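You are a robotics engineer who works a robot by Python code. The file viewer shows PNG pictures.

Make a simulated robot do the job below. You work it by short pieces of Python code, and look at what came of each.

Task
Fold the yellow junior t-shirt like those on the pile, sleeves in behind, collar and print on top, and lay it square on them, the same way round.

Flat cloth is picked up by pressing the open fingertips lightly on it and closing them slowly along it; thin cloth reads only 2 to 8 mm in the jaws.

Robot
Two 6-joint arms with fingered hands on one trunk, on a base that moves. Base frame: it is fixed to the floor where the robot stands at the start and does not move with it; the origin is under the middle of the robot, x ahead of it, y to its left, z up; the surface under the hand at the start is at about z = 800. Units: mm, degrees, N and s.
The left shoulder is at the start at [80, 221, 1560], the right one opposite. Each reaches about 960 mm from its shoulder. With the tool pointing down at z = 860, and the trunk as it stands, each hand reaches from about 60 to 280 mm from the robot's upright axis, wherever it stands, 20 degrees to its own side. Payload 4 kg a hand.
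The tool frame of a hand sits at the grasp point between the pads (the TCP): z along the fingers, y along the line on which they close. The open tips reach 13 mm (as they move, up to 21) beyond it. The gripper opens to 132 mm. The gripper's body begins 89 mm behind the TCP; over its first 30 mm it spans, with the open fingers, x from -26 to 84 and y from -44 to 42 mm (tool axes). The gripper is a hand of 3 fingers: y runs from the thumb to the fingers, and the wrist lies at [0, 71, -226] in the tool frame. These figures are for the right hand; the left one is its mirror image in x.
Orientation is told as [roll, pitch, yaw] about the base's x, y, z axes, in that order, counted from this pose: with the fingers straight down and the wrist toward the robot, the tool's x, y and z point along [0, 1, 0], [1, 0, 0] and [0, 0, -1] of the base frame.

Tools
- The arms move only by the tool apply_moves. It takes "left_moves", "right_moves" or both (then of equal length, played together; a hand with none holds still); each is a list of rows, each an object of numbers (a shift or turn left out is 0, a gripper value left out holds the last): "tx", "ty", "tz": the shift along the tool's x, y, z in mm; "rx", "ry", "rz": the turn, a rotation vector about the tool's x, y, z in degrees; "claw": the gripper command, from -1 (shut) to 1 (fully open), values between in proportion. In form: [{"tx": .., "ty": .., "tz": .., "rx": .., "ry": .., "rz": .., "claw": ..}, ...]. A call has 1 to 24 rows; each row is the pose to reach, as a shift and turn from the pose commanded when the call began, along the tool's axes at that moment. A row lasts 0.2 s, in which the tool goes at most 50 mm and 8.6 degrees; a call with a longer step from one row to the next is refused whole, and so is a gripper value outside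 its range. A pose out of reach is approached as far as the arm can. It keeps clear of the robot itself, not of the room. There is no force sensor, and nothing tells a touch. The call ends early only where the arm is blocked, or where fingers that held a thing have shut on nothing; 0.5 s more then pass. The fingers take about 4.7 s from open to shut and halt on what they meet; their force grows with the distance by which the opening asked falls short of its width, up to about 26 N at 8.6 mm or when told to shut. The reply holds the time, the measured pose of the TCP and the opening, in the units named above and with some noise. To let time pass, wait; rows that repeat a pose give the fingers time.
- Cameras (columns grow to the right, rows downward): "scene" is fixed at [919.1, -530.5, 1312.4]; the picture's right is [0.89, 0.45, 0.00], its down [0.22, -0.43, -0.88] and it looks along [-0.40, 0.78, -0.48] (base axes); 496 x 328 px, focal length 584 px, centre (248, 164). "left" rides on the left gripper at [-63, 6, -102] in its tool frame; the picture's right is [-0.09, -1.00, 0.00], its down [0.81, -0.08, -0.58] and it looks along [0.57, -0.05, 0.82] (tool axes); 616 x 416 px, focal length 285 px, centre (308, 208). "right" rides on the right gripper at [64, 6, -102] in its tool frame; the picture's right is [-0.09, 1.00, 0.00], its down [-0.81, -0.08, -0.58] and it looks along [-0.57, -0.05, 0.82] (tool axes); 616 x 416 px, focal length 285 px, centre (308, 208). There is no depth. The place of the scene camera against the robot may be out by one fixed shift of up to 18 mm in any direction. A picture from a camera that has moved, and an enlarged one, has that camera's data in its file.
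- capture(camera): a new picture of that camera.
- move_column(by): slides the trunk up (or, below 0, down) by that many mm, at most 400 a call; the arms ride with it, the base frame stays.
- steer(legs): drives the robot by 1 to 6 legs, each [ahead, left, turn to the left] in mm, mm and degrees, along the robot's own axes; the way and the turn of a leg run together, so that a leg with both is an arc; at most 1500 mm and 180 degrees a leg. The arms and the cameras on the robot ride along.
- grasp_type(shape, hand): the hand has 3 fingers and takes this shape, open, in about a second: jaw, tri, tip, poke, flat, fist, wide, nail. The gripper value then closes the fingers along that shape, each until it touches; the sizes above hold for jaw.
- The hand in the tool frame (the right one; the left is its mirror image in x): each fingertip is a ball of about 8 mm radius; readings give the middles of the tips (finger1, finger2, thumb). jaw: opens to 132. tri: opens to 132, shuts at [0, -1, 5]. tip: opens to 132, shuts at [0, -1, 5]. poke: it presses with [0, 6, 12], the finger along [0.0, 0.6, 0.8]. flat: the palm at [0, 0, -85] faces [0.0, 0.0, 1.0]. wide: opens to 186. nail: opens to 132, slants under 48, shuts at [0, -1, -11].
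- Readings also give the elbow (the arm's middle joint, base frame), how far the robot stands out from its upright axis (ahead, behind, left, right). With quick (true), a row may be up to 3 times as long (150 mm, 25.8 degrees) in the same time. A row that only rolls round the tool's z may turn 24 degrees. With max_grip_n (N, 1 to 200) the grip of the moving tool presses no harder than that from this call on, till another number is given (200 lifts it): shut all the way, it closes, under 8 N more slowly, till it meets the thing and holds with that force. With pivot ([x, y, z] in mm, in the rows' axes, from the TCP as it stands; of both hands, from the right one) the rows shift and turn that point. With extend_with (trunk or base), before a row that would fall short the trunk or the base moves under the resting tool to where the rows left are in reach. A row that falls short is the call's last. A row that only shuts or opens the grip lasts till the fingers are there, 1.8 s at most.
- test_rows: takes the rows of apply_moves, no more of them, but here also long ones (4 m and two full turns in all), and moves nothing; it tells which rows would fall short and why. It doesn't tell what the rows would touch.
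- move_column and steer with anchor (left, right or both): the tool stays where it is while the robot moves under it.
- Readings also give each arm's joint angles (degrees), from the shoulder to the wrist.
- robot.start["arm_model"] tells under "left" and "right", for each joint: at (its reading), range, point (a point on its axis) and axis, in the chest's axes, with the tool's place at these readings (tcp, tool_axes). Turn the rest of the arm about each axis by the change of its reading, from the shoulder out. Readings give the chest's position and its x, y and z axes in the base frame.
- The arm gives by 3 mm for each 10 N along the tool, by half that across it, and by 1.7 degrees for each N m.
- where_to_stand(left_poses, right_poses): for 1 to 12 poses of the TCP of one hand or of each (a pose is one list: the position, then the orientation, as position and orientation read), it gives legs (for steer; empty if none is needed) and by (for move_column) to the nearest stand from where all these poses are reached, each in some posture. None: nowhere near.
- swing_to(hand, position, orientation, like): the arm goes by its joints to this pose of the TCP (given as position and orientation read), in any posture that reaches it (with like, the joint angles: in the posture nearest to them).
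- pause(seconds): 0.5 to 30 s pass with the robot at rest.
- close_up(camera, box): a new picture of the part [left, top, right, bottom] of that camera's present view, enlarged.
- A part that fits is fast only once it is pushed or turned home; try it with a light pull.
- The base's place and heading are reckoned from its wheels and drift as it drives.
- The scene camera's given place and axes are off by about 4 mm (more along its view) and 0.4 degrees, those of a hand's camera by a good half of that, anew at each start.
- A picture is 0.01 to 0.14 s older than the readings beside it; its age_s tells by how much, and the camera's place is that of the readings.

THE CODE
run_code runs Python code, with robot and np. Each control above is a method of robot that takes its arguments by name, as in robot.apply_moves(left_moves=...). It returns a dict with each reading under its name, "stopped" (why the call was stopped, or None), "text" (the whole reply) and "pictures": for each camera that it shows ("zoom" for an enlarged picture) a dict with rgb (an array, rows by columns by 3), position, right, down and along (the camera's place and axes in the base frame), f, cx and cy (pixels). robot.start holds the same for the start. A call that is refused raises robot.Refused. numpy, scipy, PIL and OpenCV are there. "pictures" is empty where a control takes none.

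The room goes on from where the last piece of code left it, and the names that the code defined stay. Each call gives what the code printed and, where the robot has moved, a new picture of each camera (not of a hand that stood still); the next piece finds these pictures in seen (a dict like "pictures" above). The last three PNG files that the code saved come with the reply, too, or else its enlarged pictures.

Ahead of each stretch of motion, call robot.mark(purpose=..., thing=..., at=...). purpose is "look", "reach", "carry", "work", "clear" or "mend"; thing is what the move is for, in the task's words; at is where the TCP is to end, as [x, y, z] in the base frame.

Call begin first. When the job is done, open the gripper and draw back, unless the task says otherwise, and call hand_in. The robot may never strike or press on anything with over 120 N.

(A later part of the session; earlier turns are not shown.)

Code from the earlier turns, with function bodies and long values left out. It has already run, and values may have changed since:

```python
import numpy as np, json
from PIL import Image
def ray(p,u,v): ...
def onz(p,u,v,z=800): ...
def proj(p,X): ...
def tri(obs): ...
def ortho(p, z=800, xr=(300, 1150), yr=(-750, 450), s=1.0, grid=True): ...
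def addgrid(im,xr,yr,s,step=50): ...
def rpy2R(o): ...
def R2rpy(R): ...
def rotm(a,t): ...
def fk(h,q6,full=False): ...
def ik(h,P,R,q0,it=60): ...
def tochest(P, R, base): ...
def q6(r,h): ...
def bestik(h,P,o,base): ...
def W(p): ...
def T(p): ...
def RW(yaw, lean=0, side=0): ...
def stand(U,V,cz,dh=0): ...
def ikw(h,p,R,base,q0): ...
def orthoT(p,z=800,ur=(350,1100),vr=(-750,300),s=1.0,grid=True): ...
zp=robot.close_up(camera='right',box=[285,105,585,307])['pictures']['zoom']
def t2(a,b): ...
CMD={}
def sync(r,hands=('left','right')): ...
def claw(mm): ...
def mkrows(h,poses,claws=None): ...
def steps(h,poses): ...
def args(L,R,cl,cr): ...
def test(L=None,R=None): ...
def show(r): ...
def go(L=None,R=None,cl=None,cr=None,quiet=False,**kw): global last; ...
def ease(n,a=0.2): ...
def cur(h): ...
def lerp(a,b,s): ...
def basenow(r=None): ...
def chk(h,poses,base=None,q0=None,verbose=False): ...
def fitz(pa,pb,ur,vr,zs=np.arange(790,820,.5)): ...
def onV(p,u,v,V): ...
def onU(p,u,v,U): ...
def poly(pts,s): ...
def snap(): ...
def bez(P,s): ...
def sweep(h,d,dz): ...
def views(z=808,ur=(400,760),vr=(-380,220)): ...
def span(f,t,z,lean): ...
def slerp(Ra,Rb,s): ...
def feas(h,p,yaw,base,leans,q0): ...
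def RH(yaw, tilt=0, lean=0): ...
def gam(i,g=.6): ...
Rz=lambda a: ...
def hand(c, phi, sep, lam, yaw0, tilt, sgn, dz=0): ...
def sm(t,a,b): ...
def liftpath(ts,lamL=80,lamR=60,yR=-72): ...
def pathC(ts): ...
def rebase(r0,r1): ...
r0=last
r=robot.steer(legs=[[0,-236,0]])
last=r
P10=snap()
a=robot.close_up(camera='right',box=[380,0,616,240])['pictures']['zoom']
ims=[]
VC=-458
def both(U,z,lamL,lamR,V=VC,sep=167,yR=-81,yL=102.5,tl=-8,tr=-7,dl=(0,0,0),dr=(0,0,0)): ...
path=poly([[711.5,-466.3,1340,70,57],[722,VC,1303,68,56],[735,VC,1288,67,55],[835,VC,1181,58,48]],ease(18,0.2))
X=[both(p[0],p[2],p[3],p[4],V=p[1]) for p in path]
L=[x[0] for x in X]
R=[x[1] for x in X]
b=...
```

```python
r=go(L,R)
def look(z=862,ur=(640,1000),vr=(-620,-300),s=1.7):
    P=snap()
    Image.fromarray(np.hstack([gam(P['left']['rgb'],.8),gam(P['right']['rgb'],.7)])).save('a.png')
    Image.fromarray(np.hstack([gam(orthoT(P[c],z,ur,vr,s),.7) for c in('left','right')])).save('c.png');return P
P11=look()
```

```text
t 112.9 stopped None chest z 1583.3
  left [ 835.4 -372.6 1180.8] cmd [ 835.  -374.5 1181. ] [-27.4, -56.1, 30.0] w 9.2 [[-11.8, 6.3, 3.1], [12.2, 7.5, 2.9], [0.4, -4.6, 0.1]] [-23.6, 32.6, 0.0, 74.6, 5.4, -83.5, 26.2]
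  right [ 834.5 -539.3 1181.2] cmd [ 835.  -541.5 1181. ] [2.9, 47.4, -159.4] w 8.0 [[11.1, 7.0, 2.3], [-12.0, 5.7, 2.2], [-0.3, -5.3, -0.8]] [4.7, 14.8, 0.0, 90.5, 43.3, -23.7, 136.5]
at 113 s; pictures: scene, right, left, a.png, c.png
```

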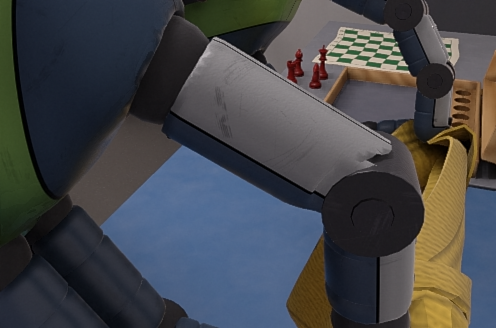

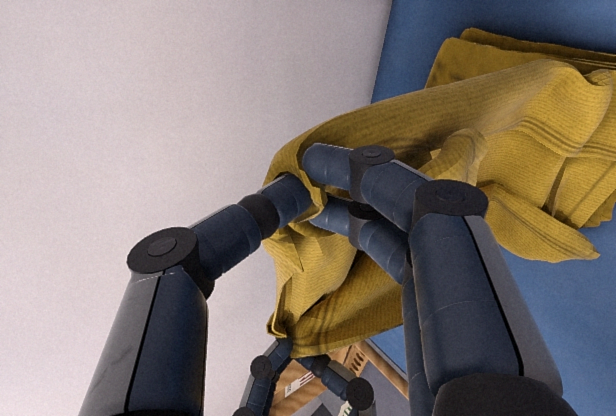

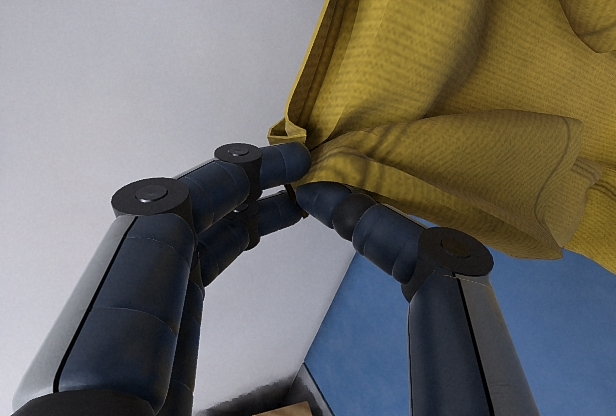

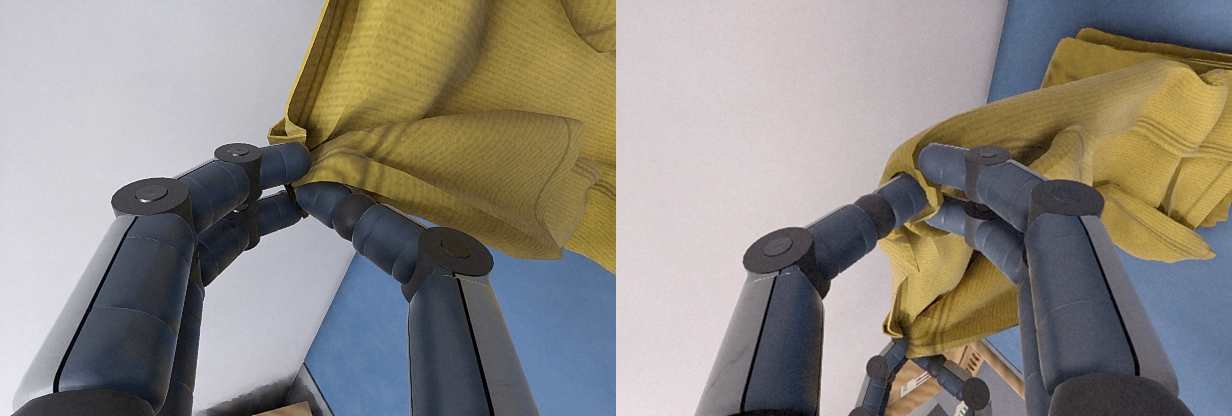

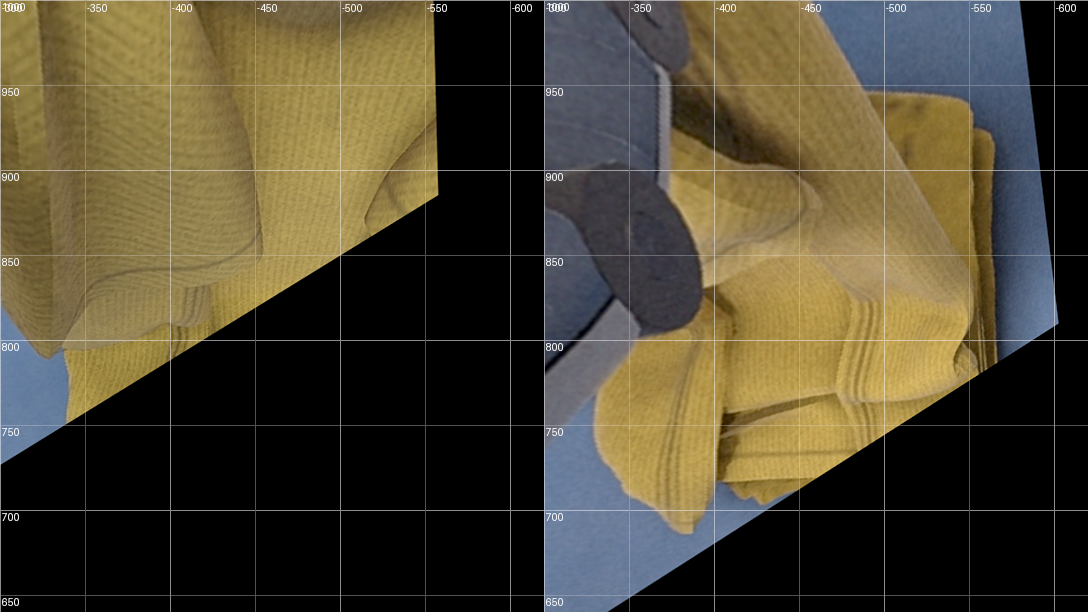

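```python
a=robot.close_up(camera='right',box=[420,30,616,280])['pictures']['zoom']
Image.fromarray(gam(a['rgb'],.75)).resize((1232,832),Image.LANCZOS).save('b.png')
b=robot.close_up(camera='left',box=[460,80,616,290])['pictures']['zoom']
Image.fromarray(gam(b['rgb'],.8)).resize((1232,832),Image.LANCZOS).save('c.png')
```

```text
at 113 s; pictures: b.png, c.png
```

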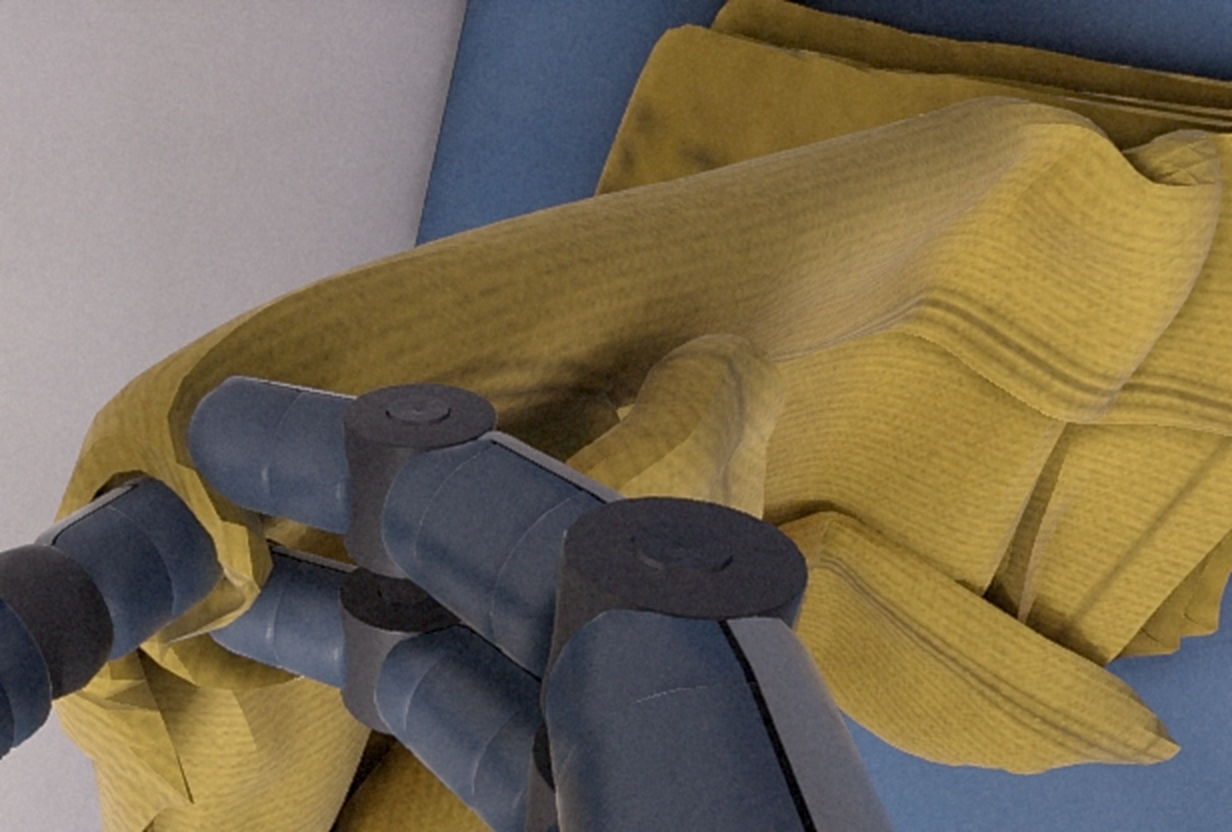

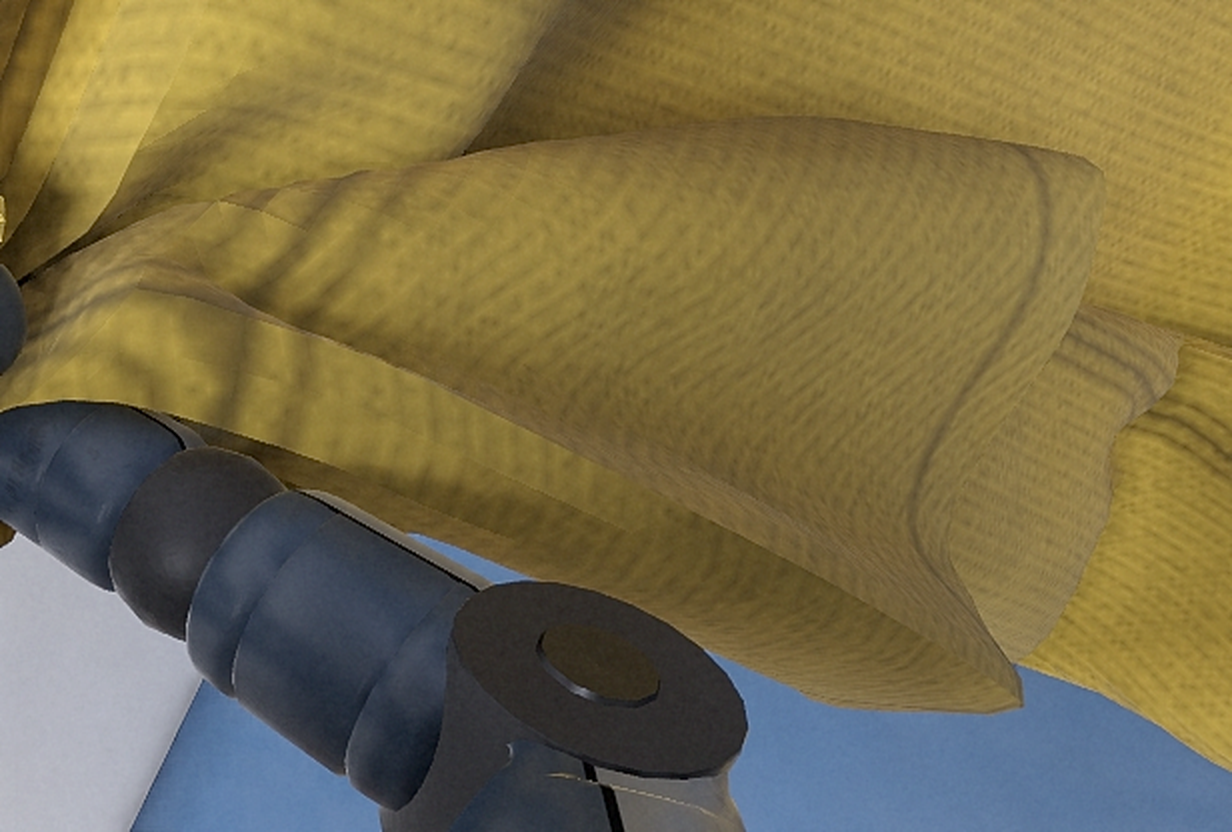

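```python
r=robot.move_column(by=-160,anchor='both');last=r;show(r)
print(r['text'][:0]);
if not r['stopped']:
    sync(r)
    path=poly([[835,VC,1181,58,48],[866,VC,1173,58,48],[905,VC,1132,59,48]],ease(12,0.25))
    X=[both(p[0],p[2],p[3],p[4],V=p[1]) for p in path];L=[x[0] for x in X];R=[x[1] for x in X]
    chk('left',L);chk('right',R)
    r=go(L,R)
    P12=look()
    a=robot.close_up(camera='right',box=[400,10,616,290])['pictures']['zoom']
    Image.fromarray(gam(a['rgb'],.75)).resize((1232,832),Image.LANCZOS).save('b.png')
```

```text
t 116.7 stopped None chest z 1424.6
  left [ 835.1 -372.6 1181.4] cmd [ 835.  -374.5 1181. ] [-27.4, -56.1, 30.0] w 9.2 [[-11.8, 6.3, 3.1], [12.2, 7.5, 2.9], [0.4, -4.6, 0.1]] [-23.6, 42.1, 0.0, 86.2, 5.5, -104.5, 28.2]
  right [ 834.5 -539.2 1181.8] cmd [ 835.  -541.5 1181. ] [2.8, 47.4, -159.5] w 8.0 [[11.1, 7.0, 2.3], [-12.0, 5.7, 2.2], [-0.3, -5.3, -0.8]] [4.7, 23.4, 0.0, 106.1, 23.2, -44.4, 160.3]

left max err 0.0 min [ -24.   43.   61.    6. -103.   24.] max [-21.  50.  83.   6. -87.  28.] end [-21.  50.  61.   6. -87.  24.]
right max err 0.0 min [  5.  24.  84.  24. -44. 150.] max [  5.  31. 104.  31. -32. 159.] end [  5.  31.  84.  31. -32. 150.]
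t 119.7 stopped None chest z 1424.5
  left [ 904.8 -374.6 1131.4] cmd [ 905.  -374.5 1132. ] [-28.0, -56.4, 30.5] w 9.2 [[-11.8, 6.3, 3.1], [12.2, 7.5, 2.9], [0.4, -4.6, 0.1]] [-21.3, 48.4, 0.0, 64.7, 6.2, -89.1, 24.6]
  right [ 905.1 -542.4 1131.1] cmd [ 905.  -541.5 1132. ] [2.9, 46.9, -159.9] w 8.1 [[11.1, 7.0, 2.3], [-12.0, 5.7, 2.2], [-0.3, -5.3, -0.8]] [4.3, 29.8, 0.0, 86.6, 28.7, -32.7, 152.5]
at 120 s; pictures: scene, right, left, a.png, c.png, b.png
```

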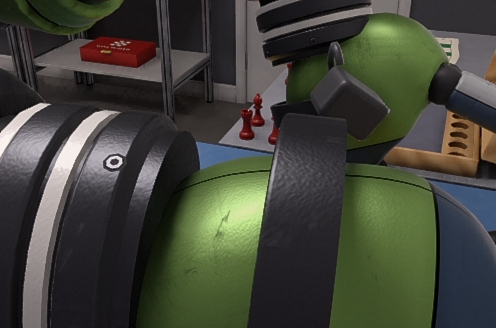

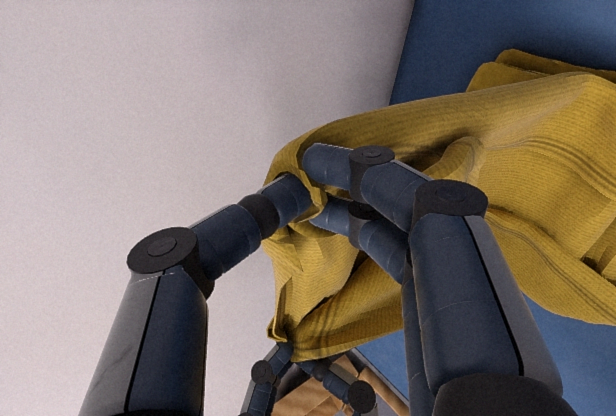

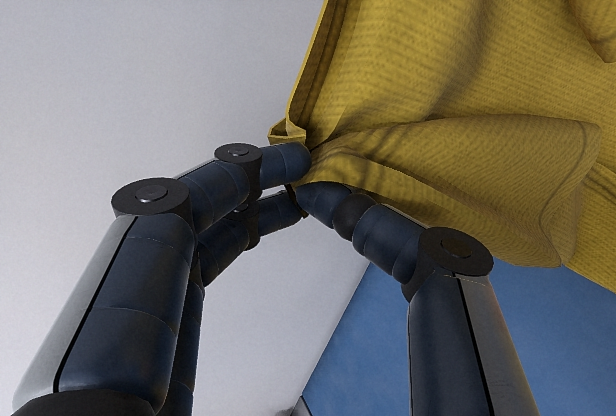

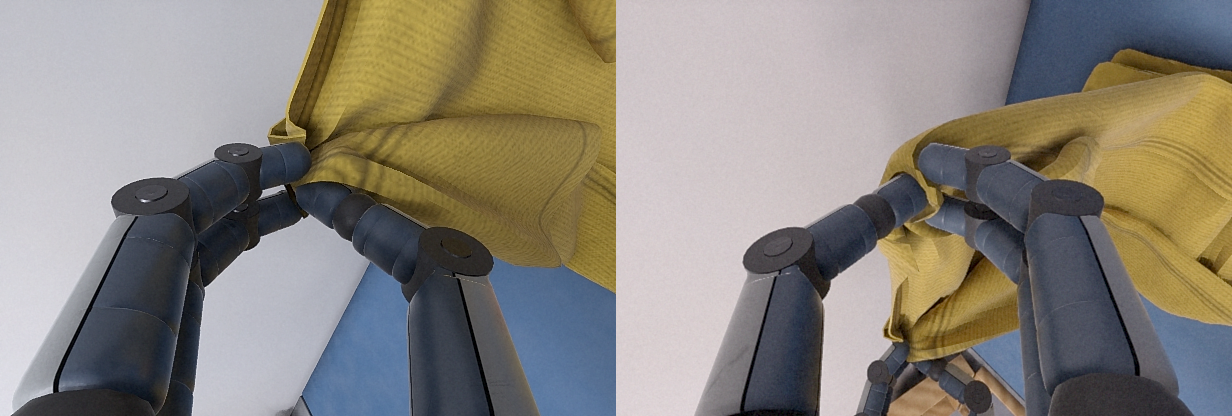

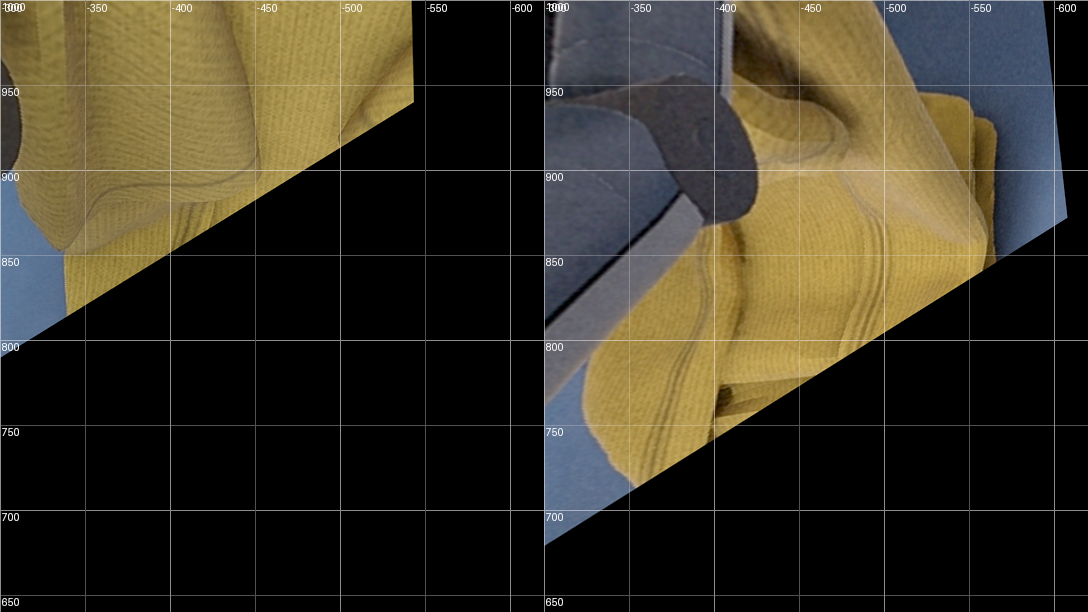

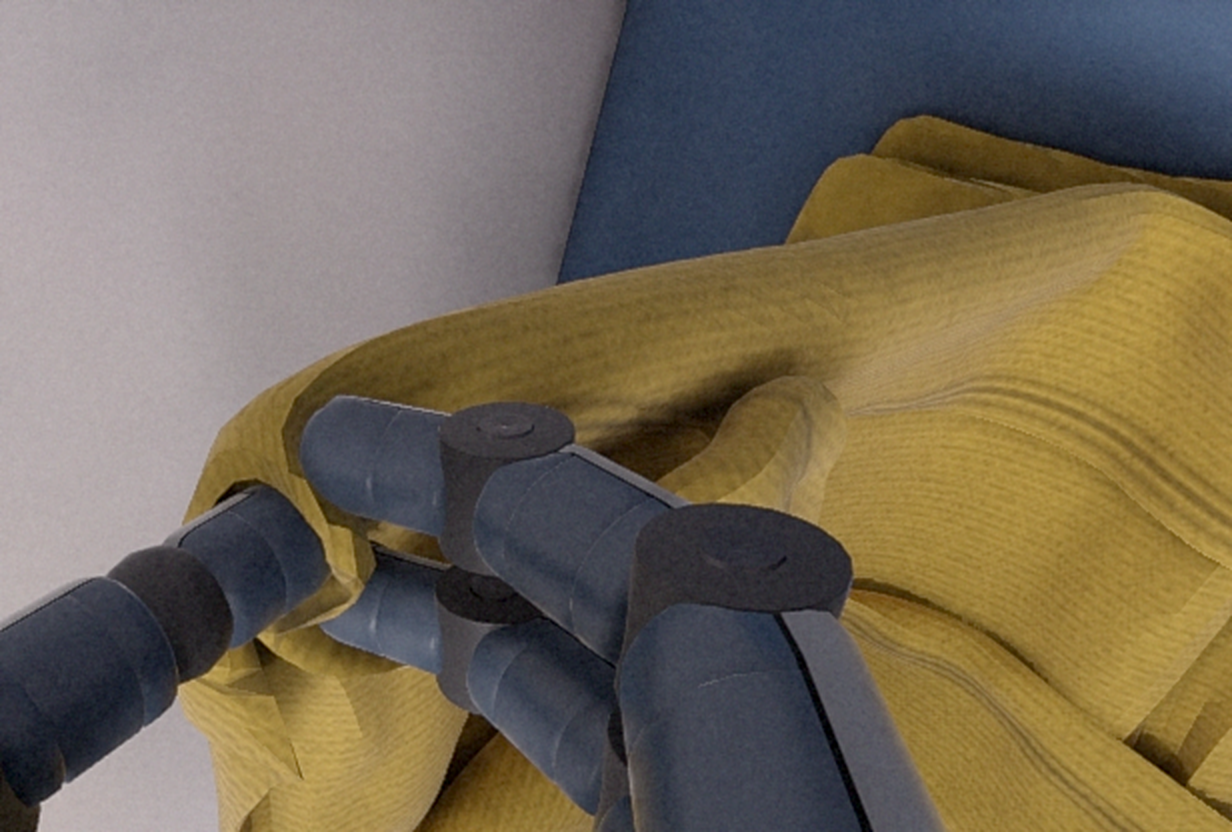

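```python
def atdist(p,u,v,P,d):
    o,dr=ray(p,u,v);o=T(o);dr=T(dr);b=dr@(o-P);c=(o-P)@(o-P)-d*d
    return o+dr*(-b+np.sqrt(b*b-c))
for d in (150,170,185): print(d,atdist(P12['left'],562,265,cur('left'),d).round(0),atdist(P12['left'],597,126,cur('left'),d).round(0))
print(T(P12['left']['position']),T(P12['right']['position']))
X=[both(*p) for p in [(958,1094,63,50),(958,1062,63,50),(905,1003,54,44)]]
chk('left',[x[0] for x in X]);chk('right',[x[1] for x in X])
X=[both(*p,dl=(0,-30,0)) for p in [(958,1094,63,50),(958,1062,63,50),(905,1003,54,44)]]
chk('left',[x[0] for x in X]);test([x[0] for x in X],[x[1] for x in X])
```

```text
150 [ 839. -370.  997.] [ 865. -439. 1003.]
170 [ 842. -364.  975.] [ 870. -441.  980.]
185 [ 843. -360.  958.] [ 874. -443.  963.]
[ 819.7059924  -420.54161034 1203.        ] [ 839.50150452 -618.40559822 1198.6       ]
left max err 0.0 min [-21.  51.  29.   6. -71.  20.] max [-20.  59.  39.   8. -61.  22.] end [-21.  51.  39.   8. -71.  22.]
right max err 0.0 min [  4.  29.  61.  49. -21. 117.] max [  5.  37.  68.  62. -17. 130.] end [  5.  29.  68.  49. -21. 130.]
left max err 2.8 min [-23.  55.  14.   5. -67.  22.] max [-22.  67.  31.   8. -53.  24.] end [-23.  55.  31.   8. -67.  24.]
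left max step [79.3  9. ]
right max step [79.3  6. ]
every row is in reach
left fingertips at the last pose, as now bent (base frame): [[955.0, -300.0, 1009.0], [952.0, -277.0, 1003.0], [944.0, -292.0, 999.0]]
right fingertips at the last pose, as now bent (base frame): [[966.0, -439.0, 996.0], [958.0, -417.0, 996.0], [968.0, -426.0, 1006.0]]
at 120 s; pictures: scene
```

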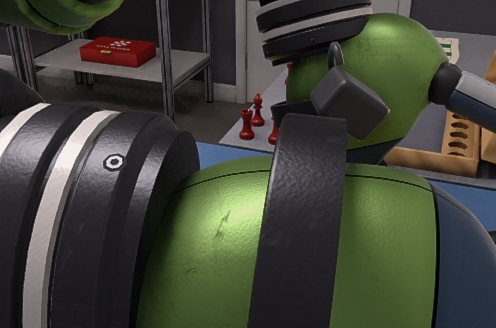

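```python
path=poly([[905,VC,1132,59,48,0],[940,VC,1108,62,50,-17],[953,VC,1090,64,50,-25],[952,VC,1060,64,50,-25]],ease(11,0.25))
X=[both(p[0],p[2],p[3],p[4],V=p[1],dl=(0,p[5],0)) for p in path];L=[x[0] for x in X];R=[x[1] for x in X]
chk('left',L);chk('right',R);test(L,R)
r=go(L,R)
P13=look()
for d in (150,170): print(d,atdist(P13['left'],562,265,cur('left'),d).round(0))
```

```text
left max err 0.0 min [-22.  50.  26.   4. -87.  22.] max [-21.  60.  61.   6. -58.  24.] end [-22.  60.  26.   5. -58.  22.]
right max err 0.0 min [  4.  31.  62.  31. -31. 118.] max [  5.  36.  84.  60. -18. 150.] end [  4.  36.  62.  60. -18. 118.]
left max step [12.4  1. ]
right max step [11.5  0.5]
every row is in reach
left fingertips at the last pose, as now bent (base frame): [[1000.0, -289.0, 1066.0], [998.0, -266.0, 1061.0], [991.0, -281.0, 1055.0]]
right fingertips at the last pose, as now bent (base frame): [[1013.0, -433.0, 1053.0], [1006.0, -411.0, 1053.0], [1015.0, -420.0, 1063.0]]
t 123.3 stopped None chest z 1424.5
  left [ 951.1 -400.3 1059.7] cmd [ 952.  -399.5 1060. ] [-31.6, -61.2, 33.8] w 9.2 [[-11.8, 6.3, 3.1], [12.2, 7.5, 2.9], [0.4, -4.6, 0.1]] [-22.4, 55.9, 0.0, 35.6, 4.1, -63.0, 23.1]
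  right [ 951.4 -542.6 1059.6] cmd [ 952.  -541.5 1060. ] [3.6, 48.8, -159.2] w 8.1 [[11.1, 7.0, 2.3], [-12.0, 5.7, 2.2], [-0.3, -5.3, -0.8]] [4.0, 34.2, 0.0, 65.8, 54.4, -18.4, 124.3]
150 [ 898. -395.  920.]
170 [ 902. -389.  898.]
at 124 s; pictures: scene, right, left, a.png, c.png
```

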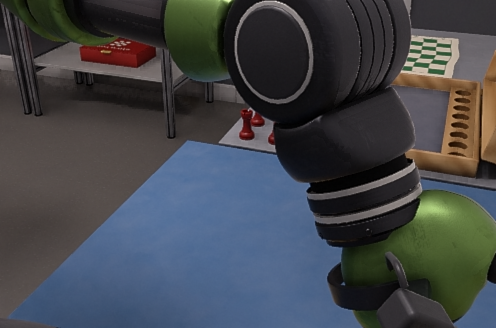

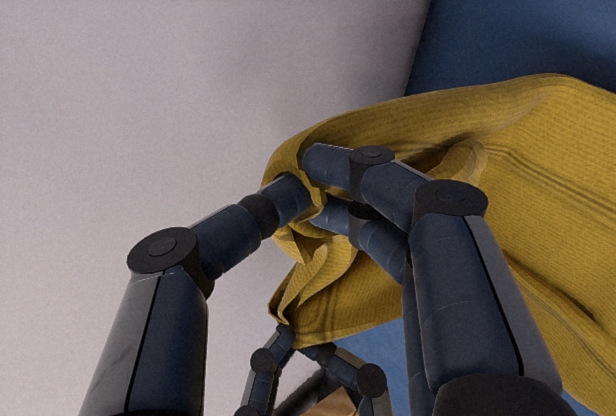

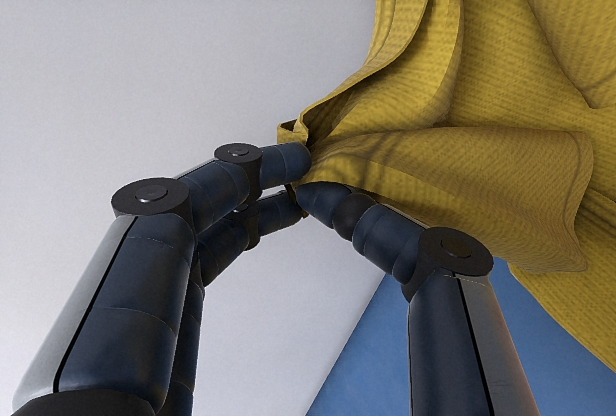

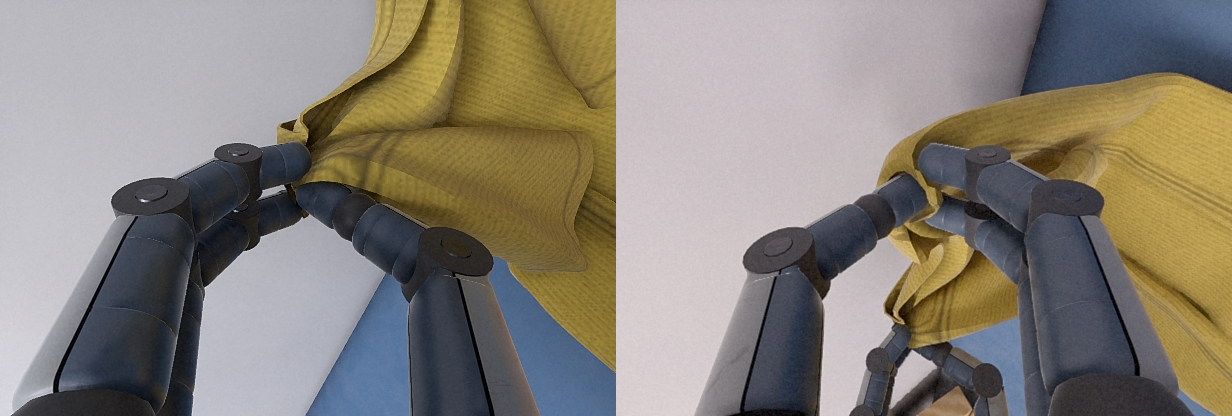

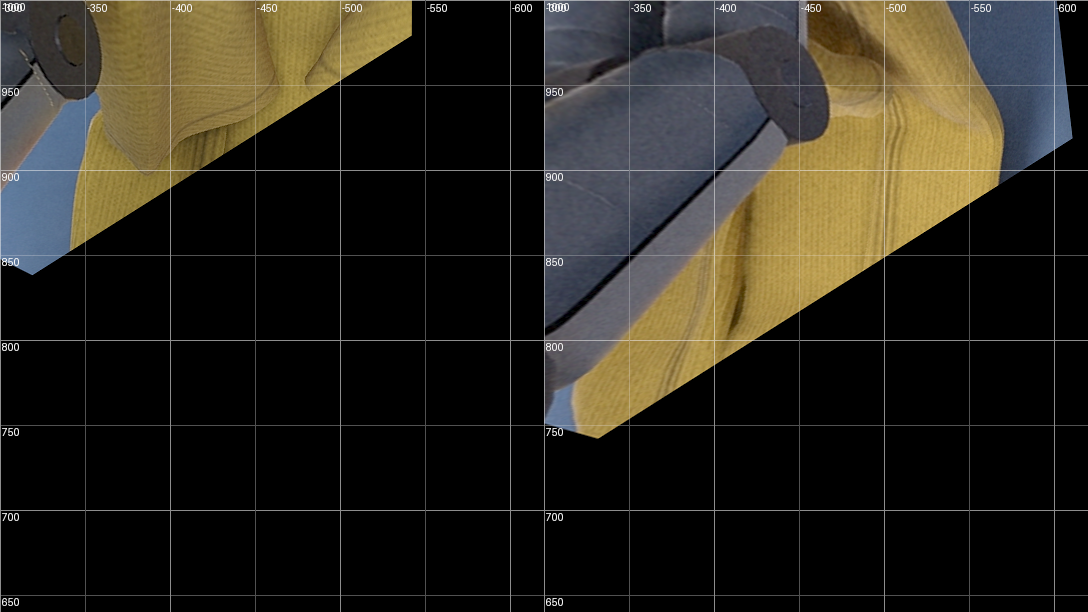

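```python
robot.mark(purpose='work',thing='yellow junior t-shirt, fold the collar half over on the pile',at=W([748,VC-84,895]).round().tolist())
path=poly([[952,VC,1060,64,50,-25],[925,VC,1040,60,48,-24],[880,VC,1008,52,44,-14],[835,VC,975,45,40,-2],[800,VC,950,41,37,2]],ease(14,0.25))
X=[both(p[0],p[2],p[3],p[4],V=p[1],dl=(0,p[5],0)) for p in path];L=[x[0] for x in X];R=[x[1] for x in X]
chk('left',L);chk('right',R)
r=go(L,R)
P14=look(z=870)
```

```text
left max err 0.0 min [-23.  37.  27.   5. -90.  22.] max [-22.  60.  61.  12. -59.  28.] end [-23.  37.  61.  12. -90.  28.]
right max err 0.0 min [  4.  13.  63.  36. -29. 119.] max [  5.  35.  86.  60. -18. 144.] end [  5.  13.  86.  36. -29. 144.]
t 127.9 stopped None chest z 1424.5
  left [ 799.1 -373.5  950.5] cmd [ 800.  -372.5  950. ] [-18.8, -39.4, 23.7] w 9.2 [[-11.8, 6.3, 3.1], [12.2, 7.5, 2.9], [0.4, -4.6, 0.1]] [-22.8, 35.8, 0.0, 63.8, 12.3, -91.9, 28.5]
  right [ 799.9 -543.   949.4] cmd [ 800.  -541.5  950. ] [-0.1, 36.1, -161.7] w 8.0 [[11.1, 7.0, 2.3], [-12.0, 5.7, 2.2], [-0.3, -5.3, -0.8]] [5.2, 12.7, 0.0, 87.8, 34.4, -29.2, 145.2]
at 128 s; pictures: scene, right, left, a.png, c.png
```

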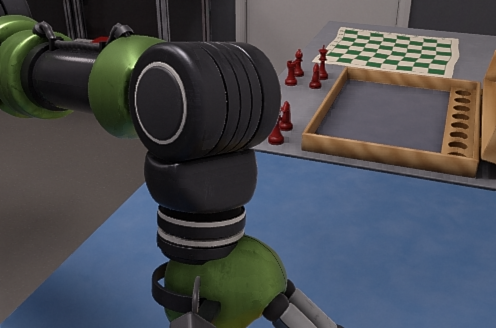

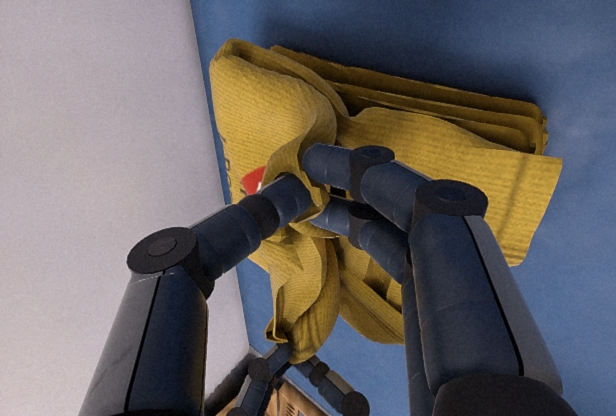

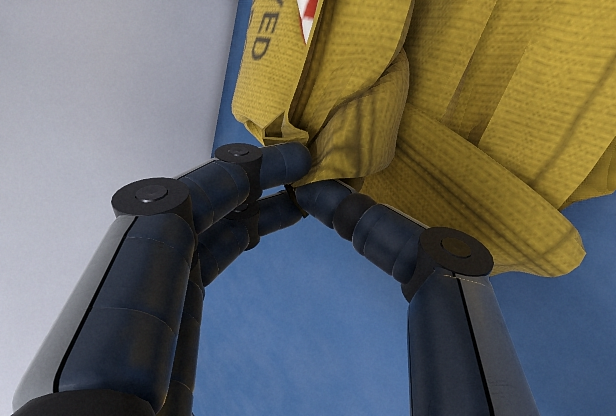

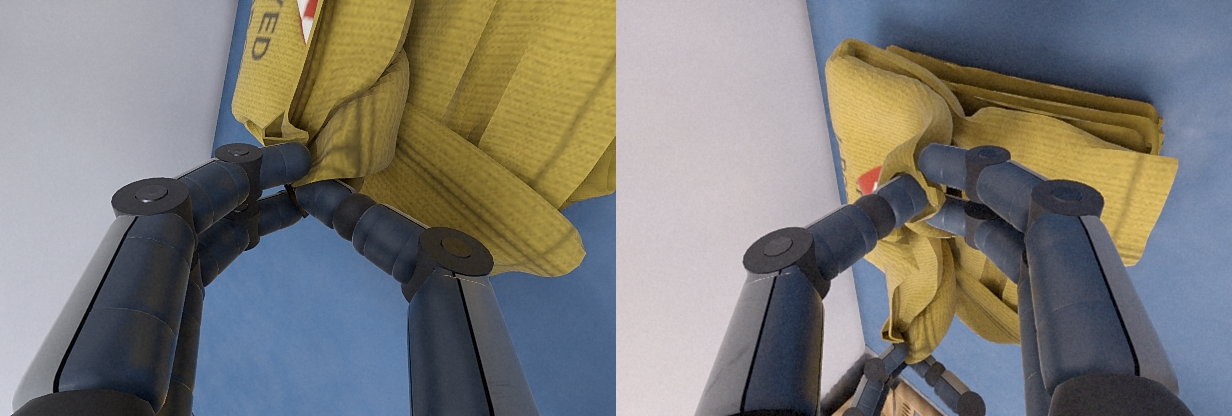

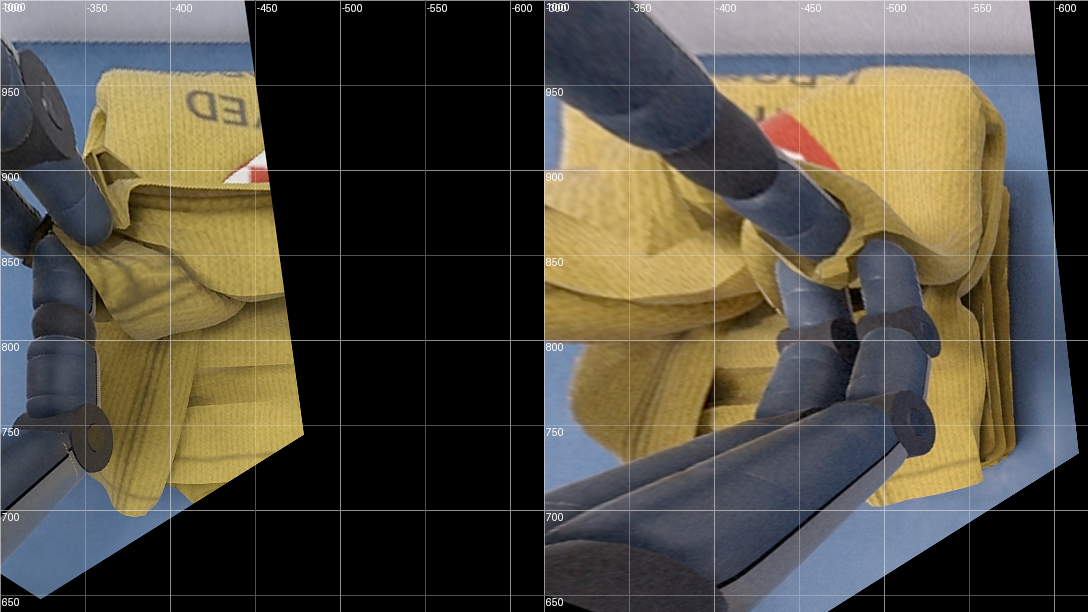

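```python
# U, zL, VL, zR, VR, leanL, leanR
path=poly([[800,-372.5,950,950,-541.5,41,37],[772,-359,924,924,-531,37,34],[757,-360,901,904,-532,34,32],[751,-372,888,893,-537,33,31],[748,-386,882,886,-542,33,30]],ease(12,0.25))
L=[];R=[]
for p in path:
    a_,b_=both(p[0],p[2],p[5],p[6]);L.append(([p[0],p[1],p[2]],a_[1]));R.append(([p[0],p[4],p[3]],b_[1]))
chk('left',L);chk('right',R);test(L,R)
r=go(L,R)
P15=look(z=875)
```

```text
left max err 0.0 min [-25.  33.  56.  12. -93.  28.] max [-22.  37.  63.  15. -90.  30.] end [-25.  34.  56.  15. -90.  30.]
right max err 0.0 min [  4.   8.  86.  32. -30. 144.] max [  6.  13.  88.  36. -29. 147.] end [  6.   8.  86.  34. -30. 145.]
left max step [11.4  1.2]
right max step [11.1  0.8]
every row is in reach
left fingertips at the last pose, as now bent (base frame): [[798.0, -301.0, 886.0], [793.0, -278.0, 881.0], [785.0, -293.0, 880.0]]
right fingertips at the last pose, as now bent (base frame): [[808.0, -460.0, 879.0], [801.0, -437.0, 881.0], [813.0, -446.0, 888.0]]
t 130.6 stopped None chest z 1424.6
  left [ 746.7 -385.6  883.9] cmd [ 748. -386.  882.] [-15.9, -32.1, 22.1] w 9.0 [[-11.8, 6.3, 3.1], [12.2, 7.5, 2.9], [0.4, -4.6, 0.1]] [-24.9, 32.9, 0.0, 59.6, 15.0, -91.2, 31.0]
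  right [ 747.5 -543.2  886.4] cmd [ 748. -542.  886.] [-1.5, 29.6, -162.3] w 8.0 [[11.1, 7.0, 2.3], [-12.0, 5.7, 2.2], [-0.3, -5.3, -0.8]] [5.7, 7.2, 0.0, 87.7, 33.7, -30.5, 145.2]
at 131 s; pictures: scene, right, left, a.png, c.png
```

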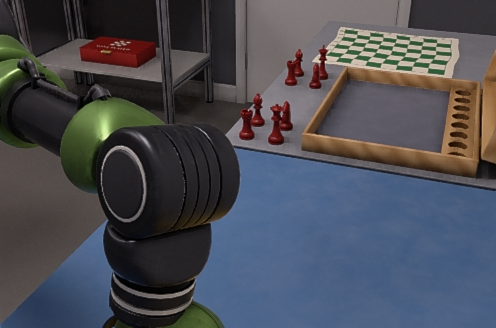

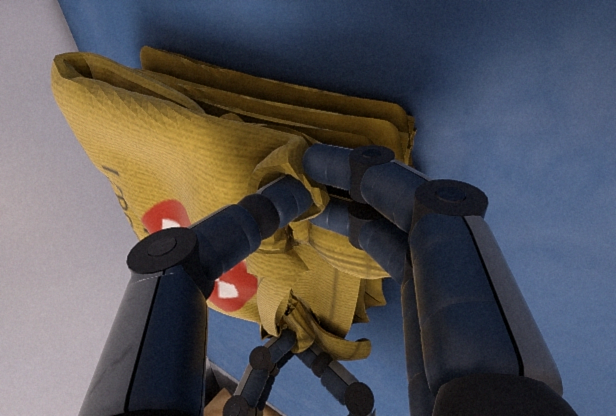

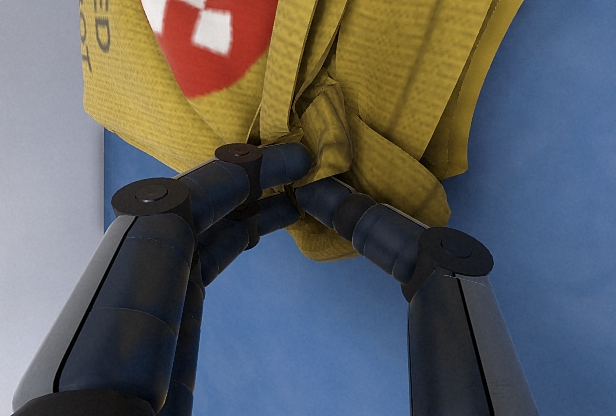

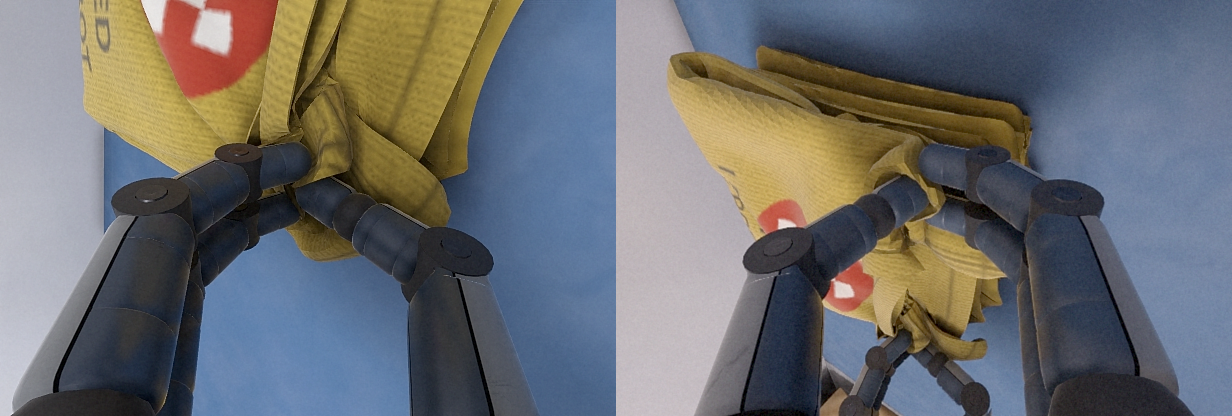

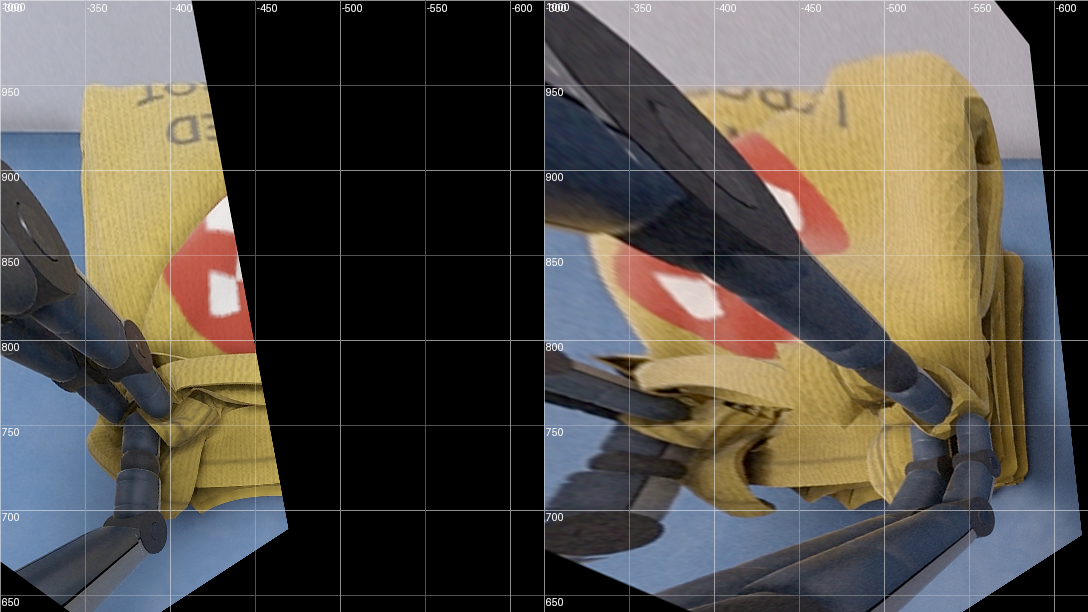

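```python
robot.mark(purpose='clear',thing='yellow junior t-shirt',at=W([690,-545,1060]).round().tolist())
# dU, dz, lean factor, opening
pts=[(-1,4,30,4),(-2,8,28,10),(-3,10,25,16),(-4,11,22,22),(-6,12,19,28),(-9,12,16,33),(-15,12,14,37),(-25,11,13,40),(-37,10,12,42),(-50,10,12,44),(-62,13,12,48),(-72,24,13,54),(-78,45,15,60),(-80,75,18,66),(-76,108,21,72),(-68,138,24,78),(-60,160,26,84),(-55,172,27,90),(-53,176,27,96)]
l0=cur('left');r0=cur('right');L=[];R=[]
for i,p in enumerate(pts):
    up=max(0,p[1]-13)/163
    a_,b_=both(0,0,p[2],p[2],yR=-81+8*min(1,i/6),yL=102.5+25*up)
    L.append((l0+[p[0],min(5,2.5*(i+1))+45*up,p[1]+3],a_[1]));R.append((r0+[p[0],0*up,p[1]],b_[1]))
cl=[p[3] for p in pts]
chk('left',L,verbose=False);chk('right',R);test(L,R)
```

```text
left max err 2.0 min [ -24.   27.   36.   16. -115.   30.] max [-20.  48.  97.  31. -93.  63.] end [ -20.   28.   97.   31. -114.   63.]
right max err 0.0 min [  6.   5.  86.  25. -65. 146.] max [  8.  15. 117.  34. -31. 156.] end [  8.   9. 117.  25. -65. 156.]
left max step [34.5  5.9]
right max step [33.2  3.3]
left hand would fall short: row 14, 15 (row 14: joint 5 at its end (1 is at the shoulder); short by 12.0 mm and 2.0 degrees; another posture of the arm reaches the last pose; with extend_with the robot looks for a place from which the rows are in reach)
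left fingertips at the last pose, as now bent (base frame): [[743.0, -253.0, 1066.0], [730.0, -235.0, 1056.0], [727.0, -252.0, 1060.0]]
right fingertips at the last pose, as now bent (base frame): [[757.0, -466.0, 1056.0], [748.0, -444.0, 1057.0], [761.0, -451.0, 1064.0]]
at 131 s; pictures: scene
```

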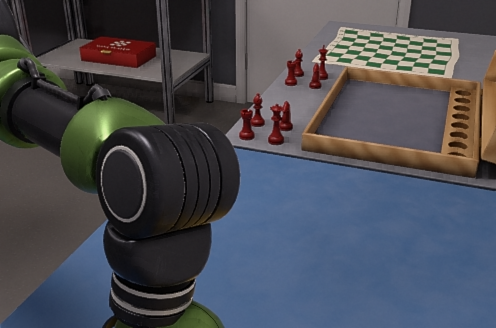

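```python
pts=[(-1,4,30,4),(-2,8,28,10),(-3,10,25,16),(-4,11,22,22),(-6,12,19,28),(-9,12,16,33),(-15,12,14,37),(-25,11,13,40),(-37,10,13,42),(-50,10,14,45),(-62,13,16,50),(-71,24,19,56),(-75,45,23,62),(-73,72,27,68),(-64,102,30,74),(-50,130,32,80),(-32,152,33,87),(-14,166,34,94),(0,173,34,101),(8,176,34,110),(11,177,34,132)]
L=[];R=[]
for i,p in enumerate(pts):
    up=max(0,p[1]-13)/164
    a_,b_=both(0,0,p[2],min(p[2],15),yR=-81+8*min(1,i/6),yL=102.5+25*up)
    L.append((l0+[p[0]-20*up*up,min(5,2.5*(i+1))+75*up,p[1]+3],a_[1]));R.append((r0+[p[0],-3*up,p[1]],b_[1]))
cl=[p[3] for p in pts]
o=chk('left',L);chk('right',R);tr=robot.test_rows(**args(L,R,None,None));print(tr['text'])
if tr['text'].startswith('every row'):
    r=go(L,R,cl,cl)
    P16=look(z=880)
```

```text
left max err 0.0 min [ -24.   22.   36.   16. -110.   30.] max [-16.  48.  99.  28. -93.  54.] end [ -16.   28.   95.   28. -109.   54.]
right max err 0.0 min [  5.   6.  83.  21. -75. 150.] max [  7.  25. 107.  27. -47. 161.] end [  6.  25.  99.  22. -74. 161.]
every row is in reach
left fingertips at the last pose, as now bent (base frame): [[782.0, -218.0, 1068.0], [770.0, -200.0, 1057.0], [768.0, -216.0, 1060.0]]
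right fingertips at the last pose, as now bent (base frame): [[820.0, -461.0, 1058.0], [811.0, -439.0, 1060.0], [825.0, -446.0, 1064.0]]
Traceback (most recent call last):
  File "code68", line 11, in <module>
    r=go(L,R,cl,cl)
  File "code11", line 35, in go
    r=robot.apply_moves(**args(L,R,cl,cr),**kw);last=r
Refused: row 1 steps farther than a row can; nothing moved
at 132 s; pictures: scene
```

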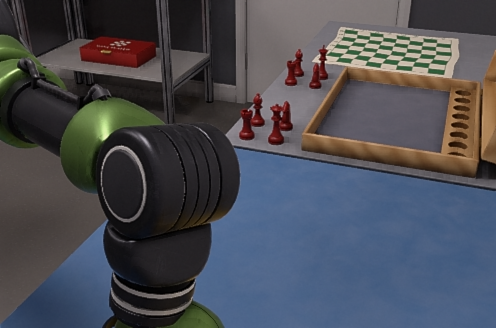

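```python
L=[];R=[]
for i,p in enumerate(pts):
    up=max(0,p[1]-13)/164
    a_,b_=both(0,0,p[2],p[2] if i<9 else min(p[2],15),yR=-81+8*min(1,i/6),yL=102.5+25*up)
    L.append((l0+[p[0]-20*up*up,min(5,2.5*(i+1))+75*up,p[1]+3],a_[1]));R.append((r0+[p[0],-3*up,p[1]],b_[1]))
print(steps('left',L),steps('right',R))
r=go(L,R,cl,cl)
P16=look(z=880)
```

```text
(np.float64(33.47680849367944), np.float64(5.738760301113237)) (np.float64(31.325726807590527), np.float64(3.282890738205147))
t 136.3 stopped None chest z 1424.5
  left [ 738.  -306.1 1062.8] cmd [ 739. -306. 1062.] [-30.2, -26.1, 49.7] w 132.0 [[-11.9, 74.8, 5.3], [11.3, 73.9, 5.9], [0.2, -76.7, 3.6]] [-16.0, 27.6, 0.0, 96.7, 28.3, -110.1, 55.0]
  right [ 759.  -545.6 1063. ] cmd [ 759. -545. 1063.] [-2.4, 13.9, -155.6] w 132.0 [[11.8, 75.0, 5.1], [-11.8, 73.4, 5.1], [0.8, -74.9, 4.5]] [6.1, 24.9, 0.0, 100.3, 21.2, -75.0, 161.3]
at 136 s; pictures: scene, right, left, a.png, c.png
```

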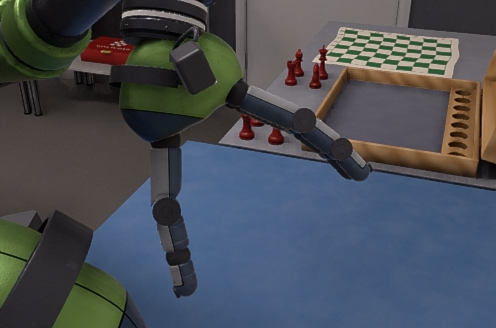

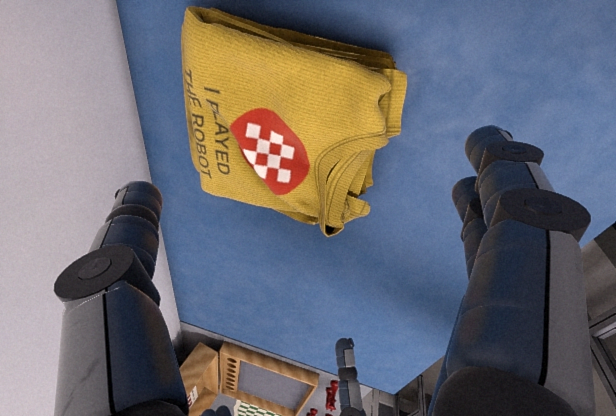

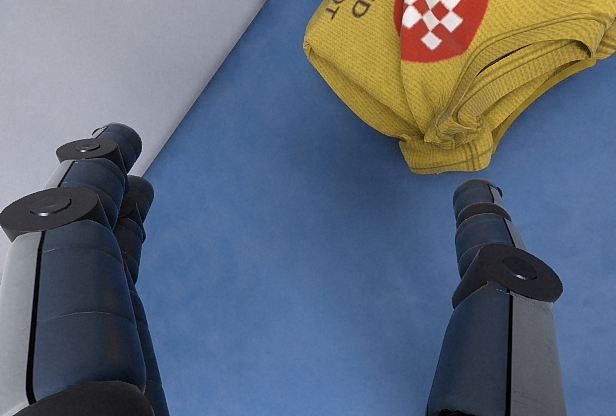

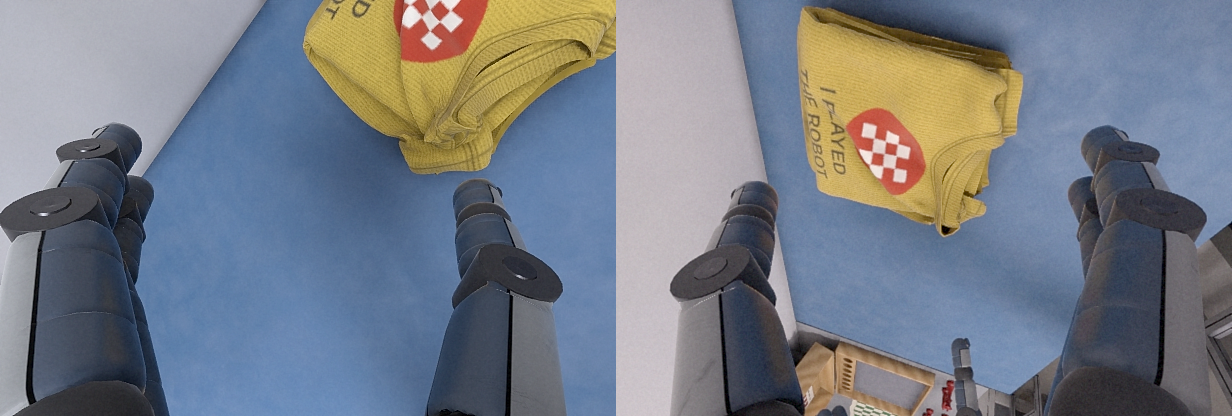

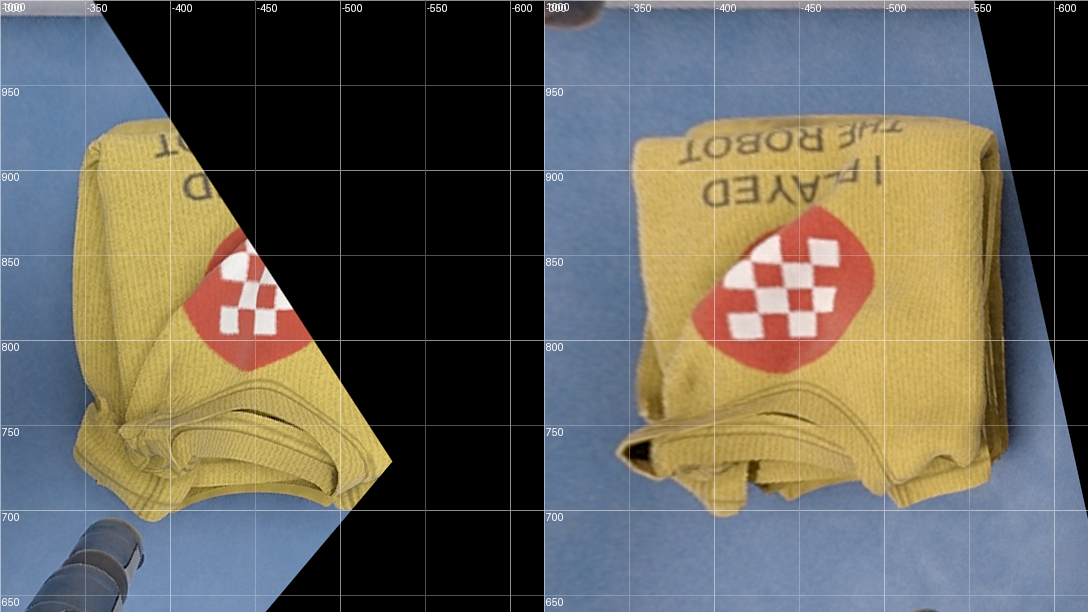

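```python
a=robot.close_up(camera='right',box=[150,0,440,250])['pictures']['zoom']
a2=robot.close_up(camera='right',box=[280,110,430,250])['pictures']['zoom']
b=robot.close_up(camera='left',box=[296,0,616,200])['pictures']['zoom']
b2=robot.close_up(camera='left',box=[380,60,540,185])['pictures']['zoom']
Image.fromarray(gam(a['rgb'],.8)).resize((1232,832),Image.LANCZOS).save('a.png')
Image.fromarray(gam(b['rgb'],.9)).resize((1232,832),Image.LANCZOS).save('b.png')
Image.fromarray(np.hstack([gam(a2['rgb'],.8),b2['rgb']])).save('c.png')
for c in('left','right'): print(c,T(P16[c]['position']).round(0))
```

```text
left [ 706. -341. 1174.]
right [ 751. -620. 1158.]
at 136 s; pictures: a.png, b.png, c.png
```

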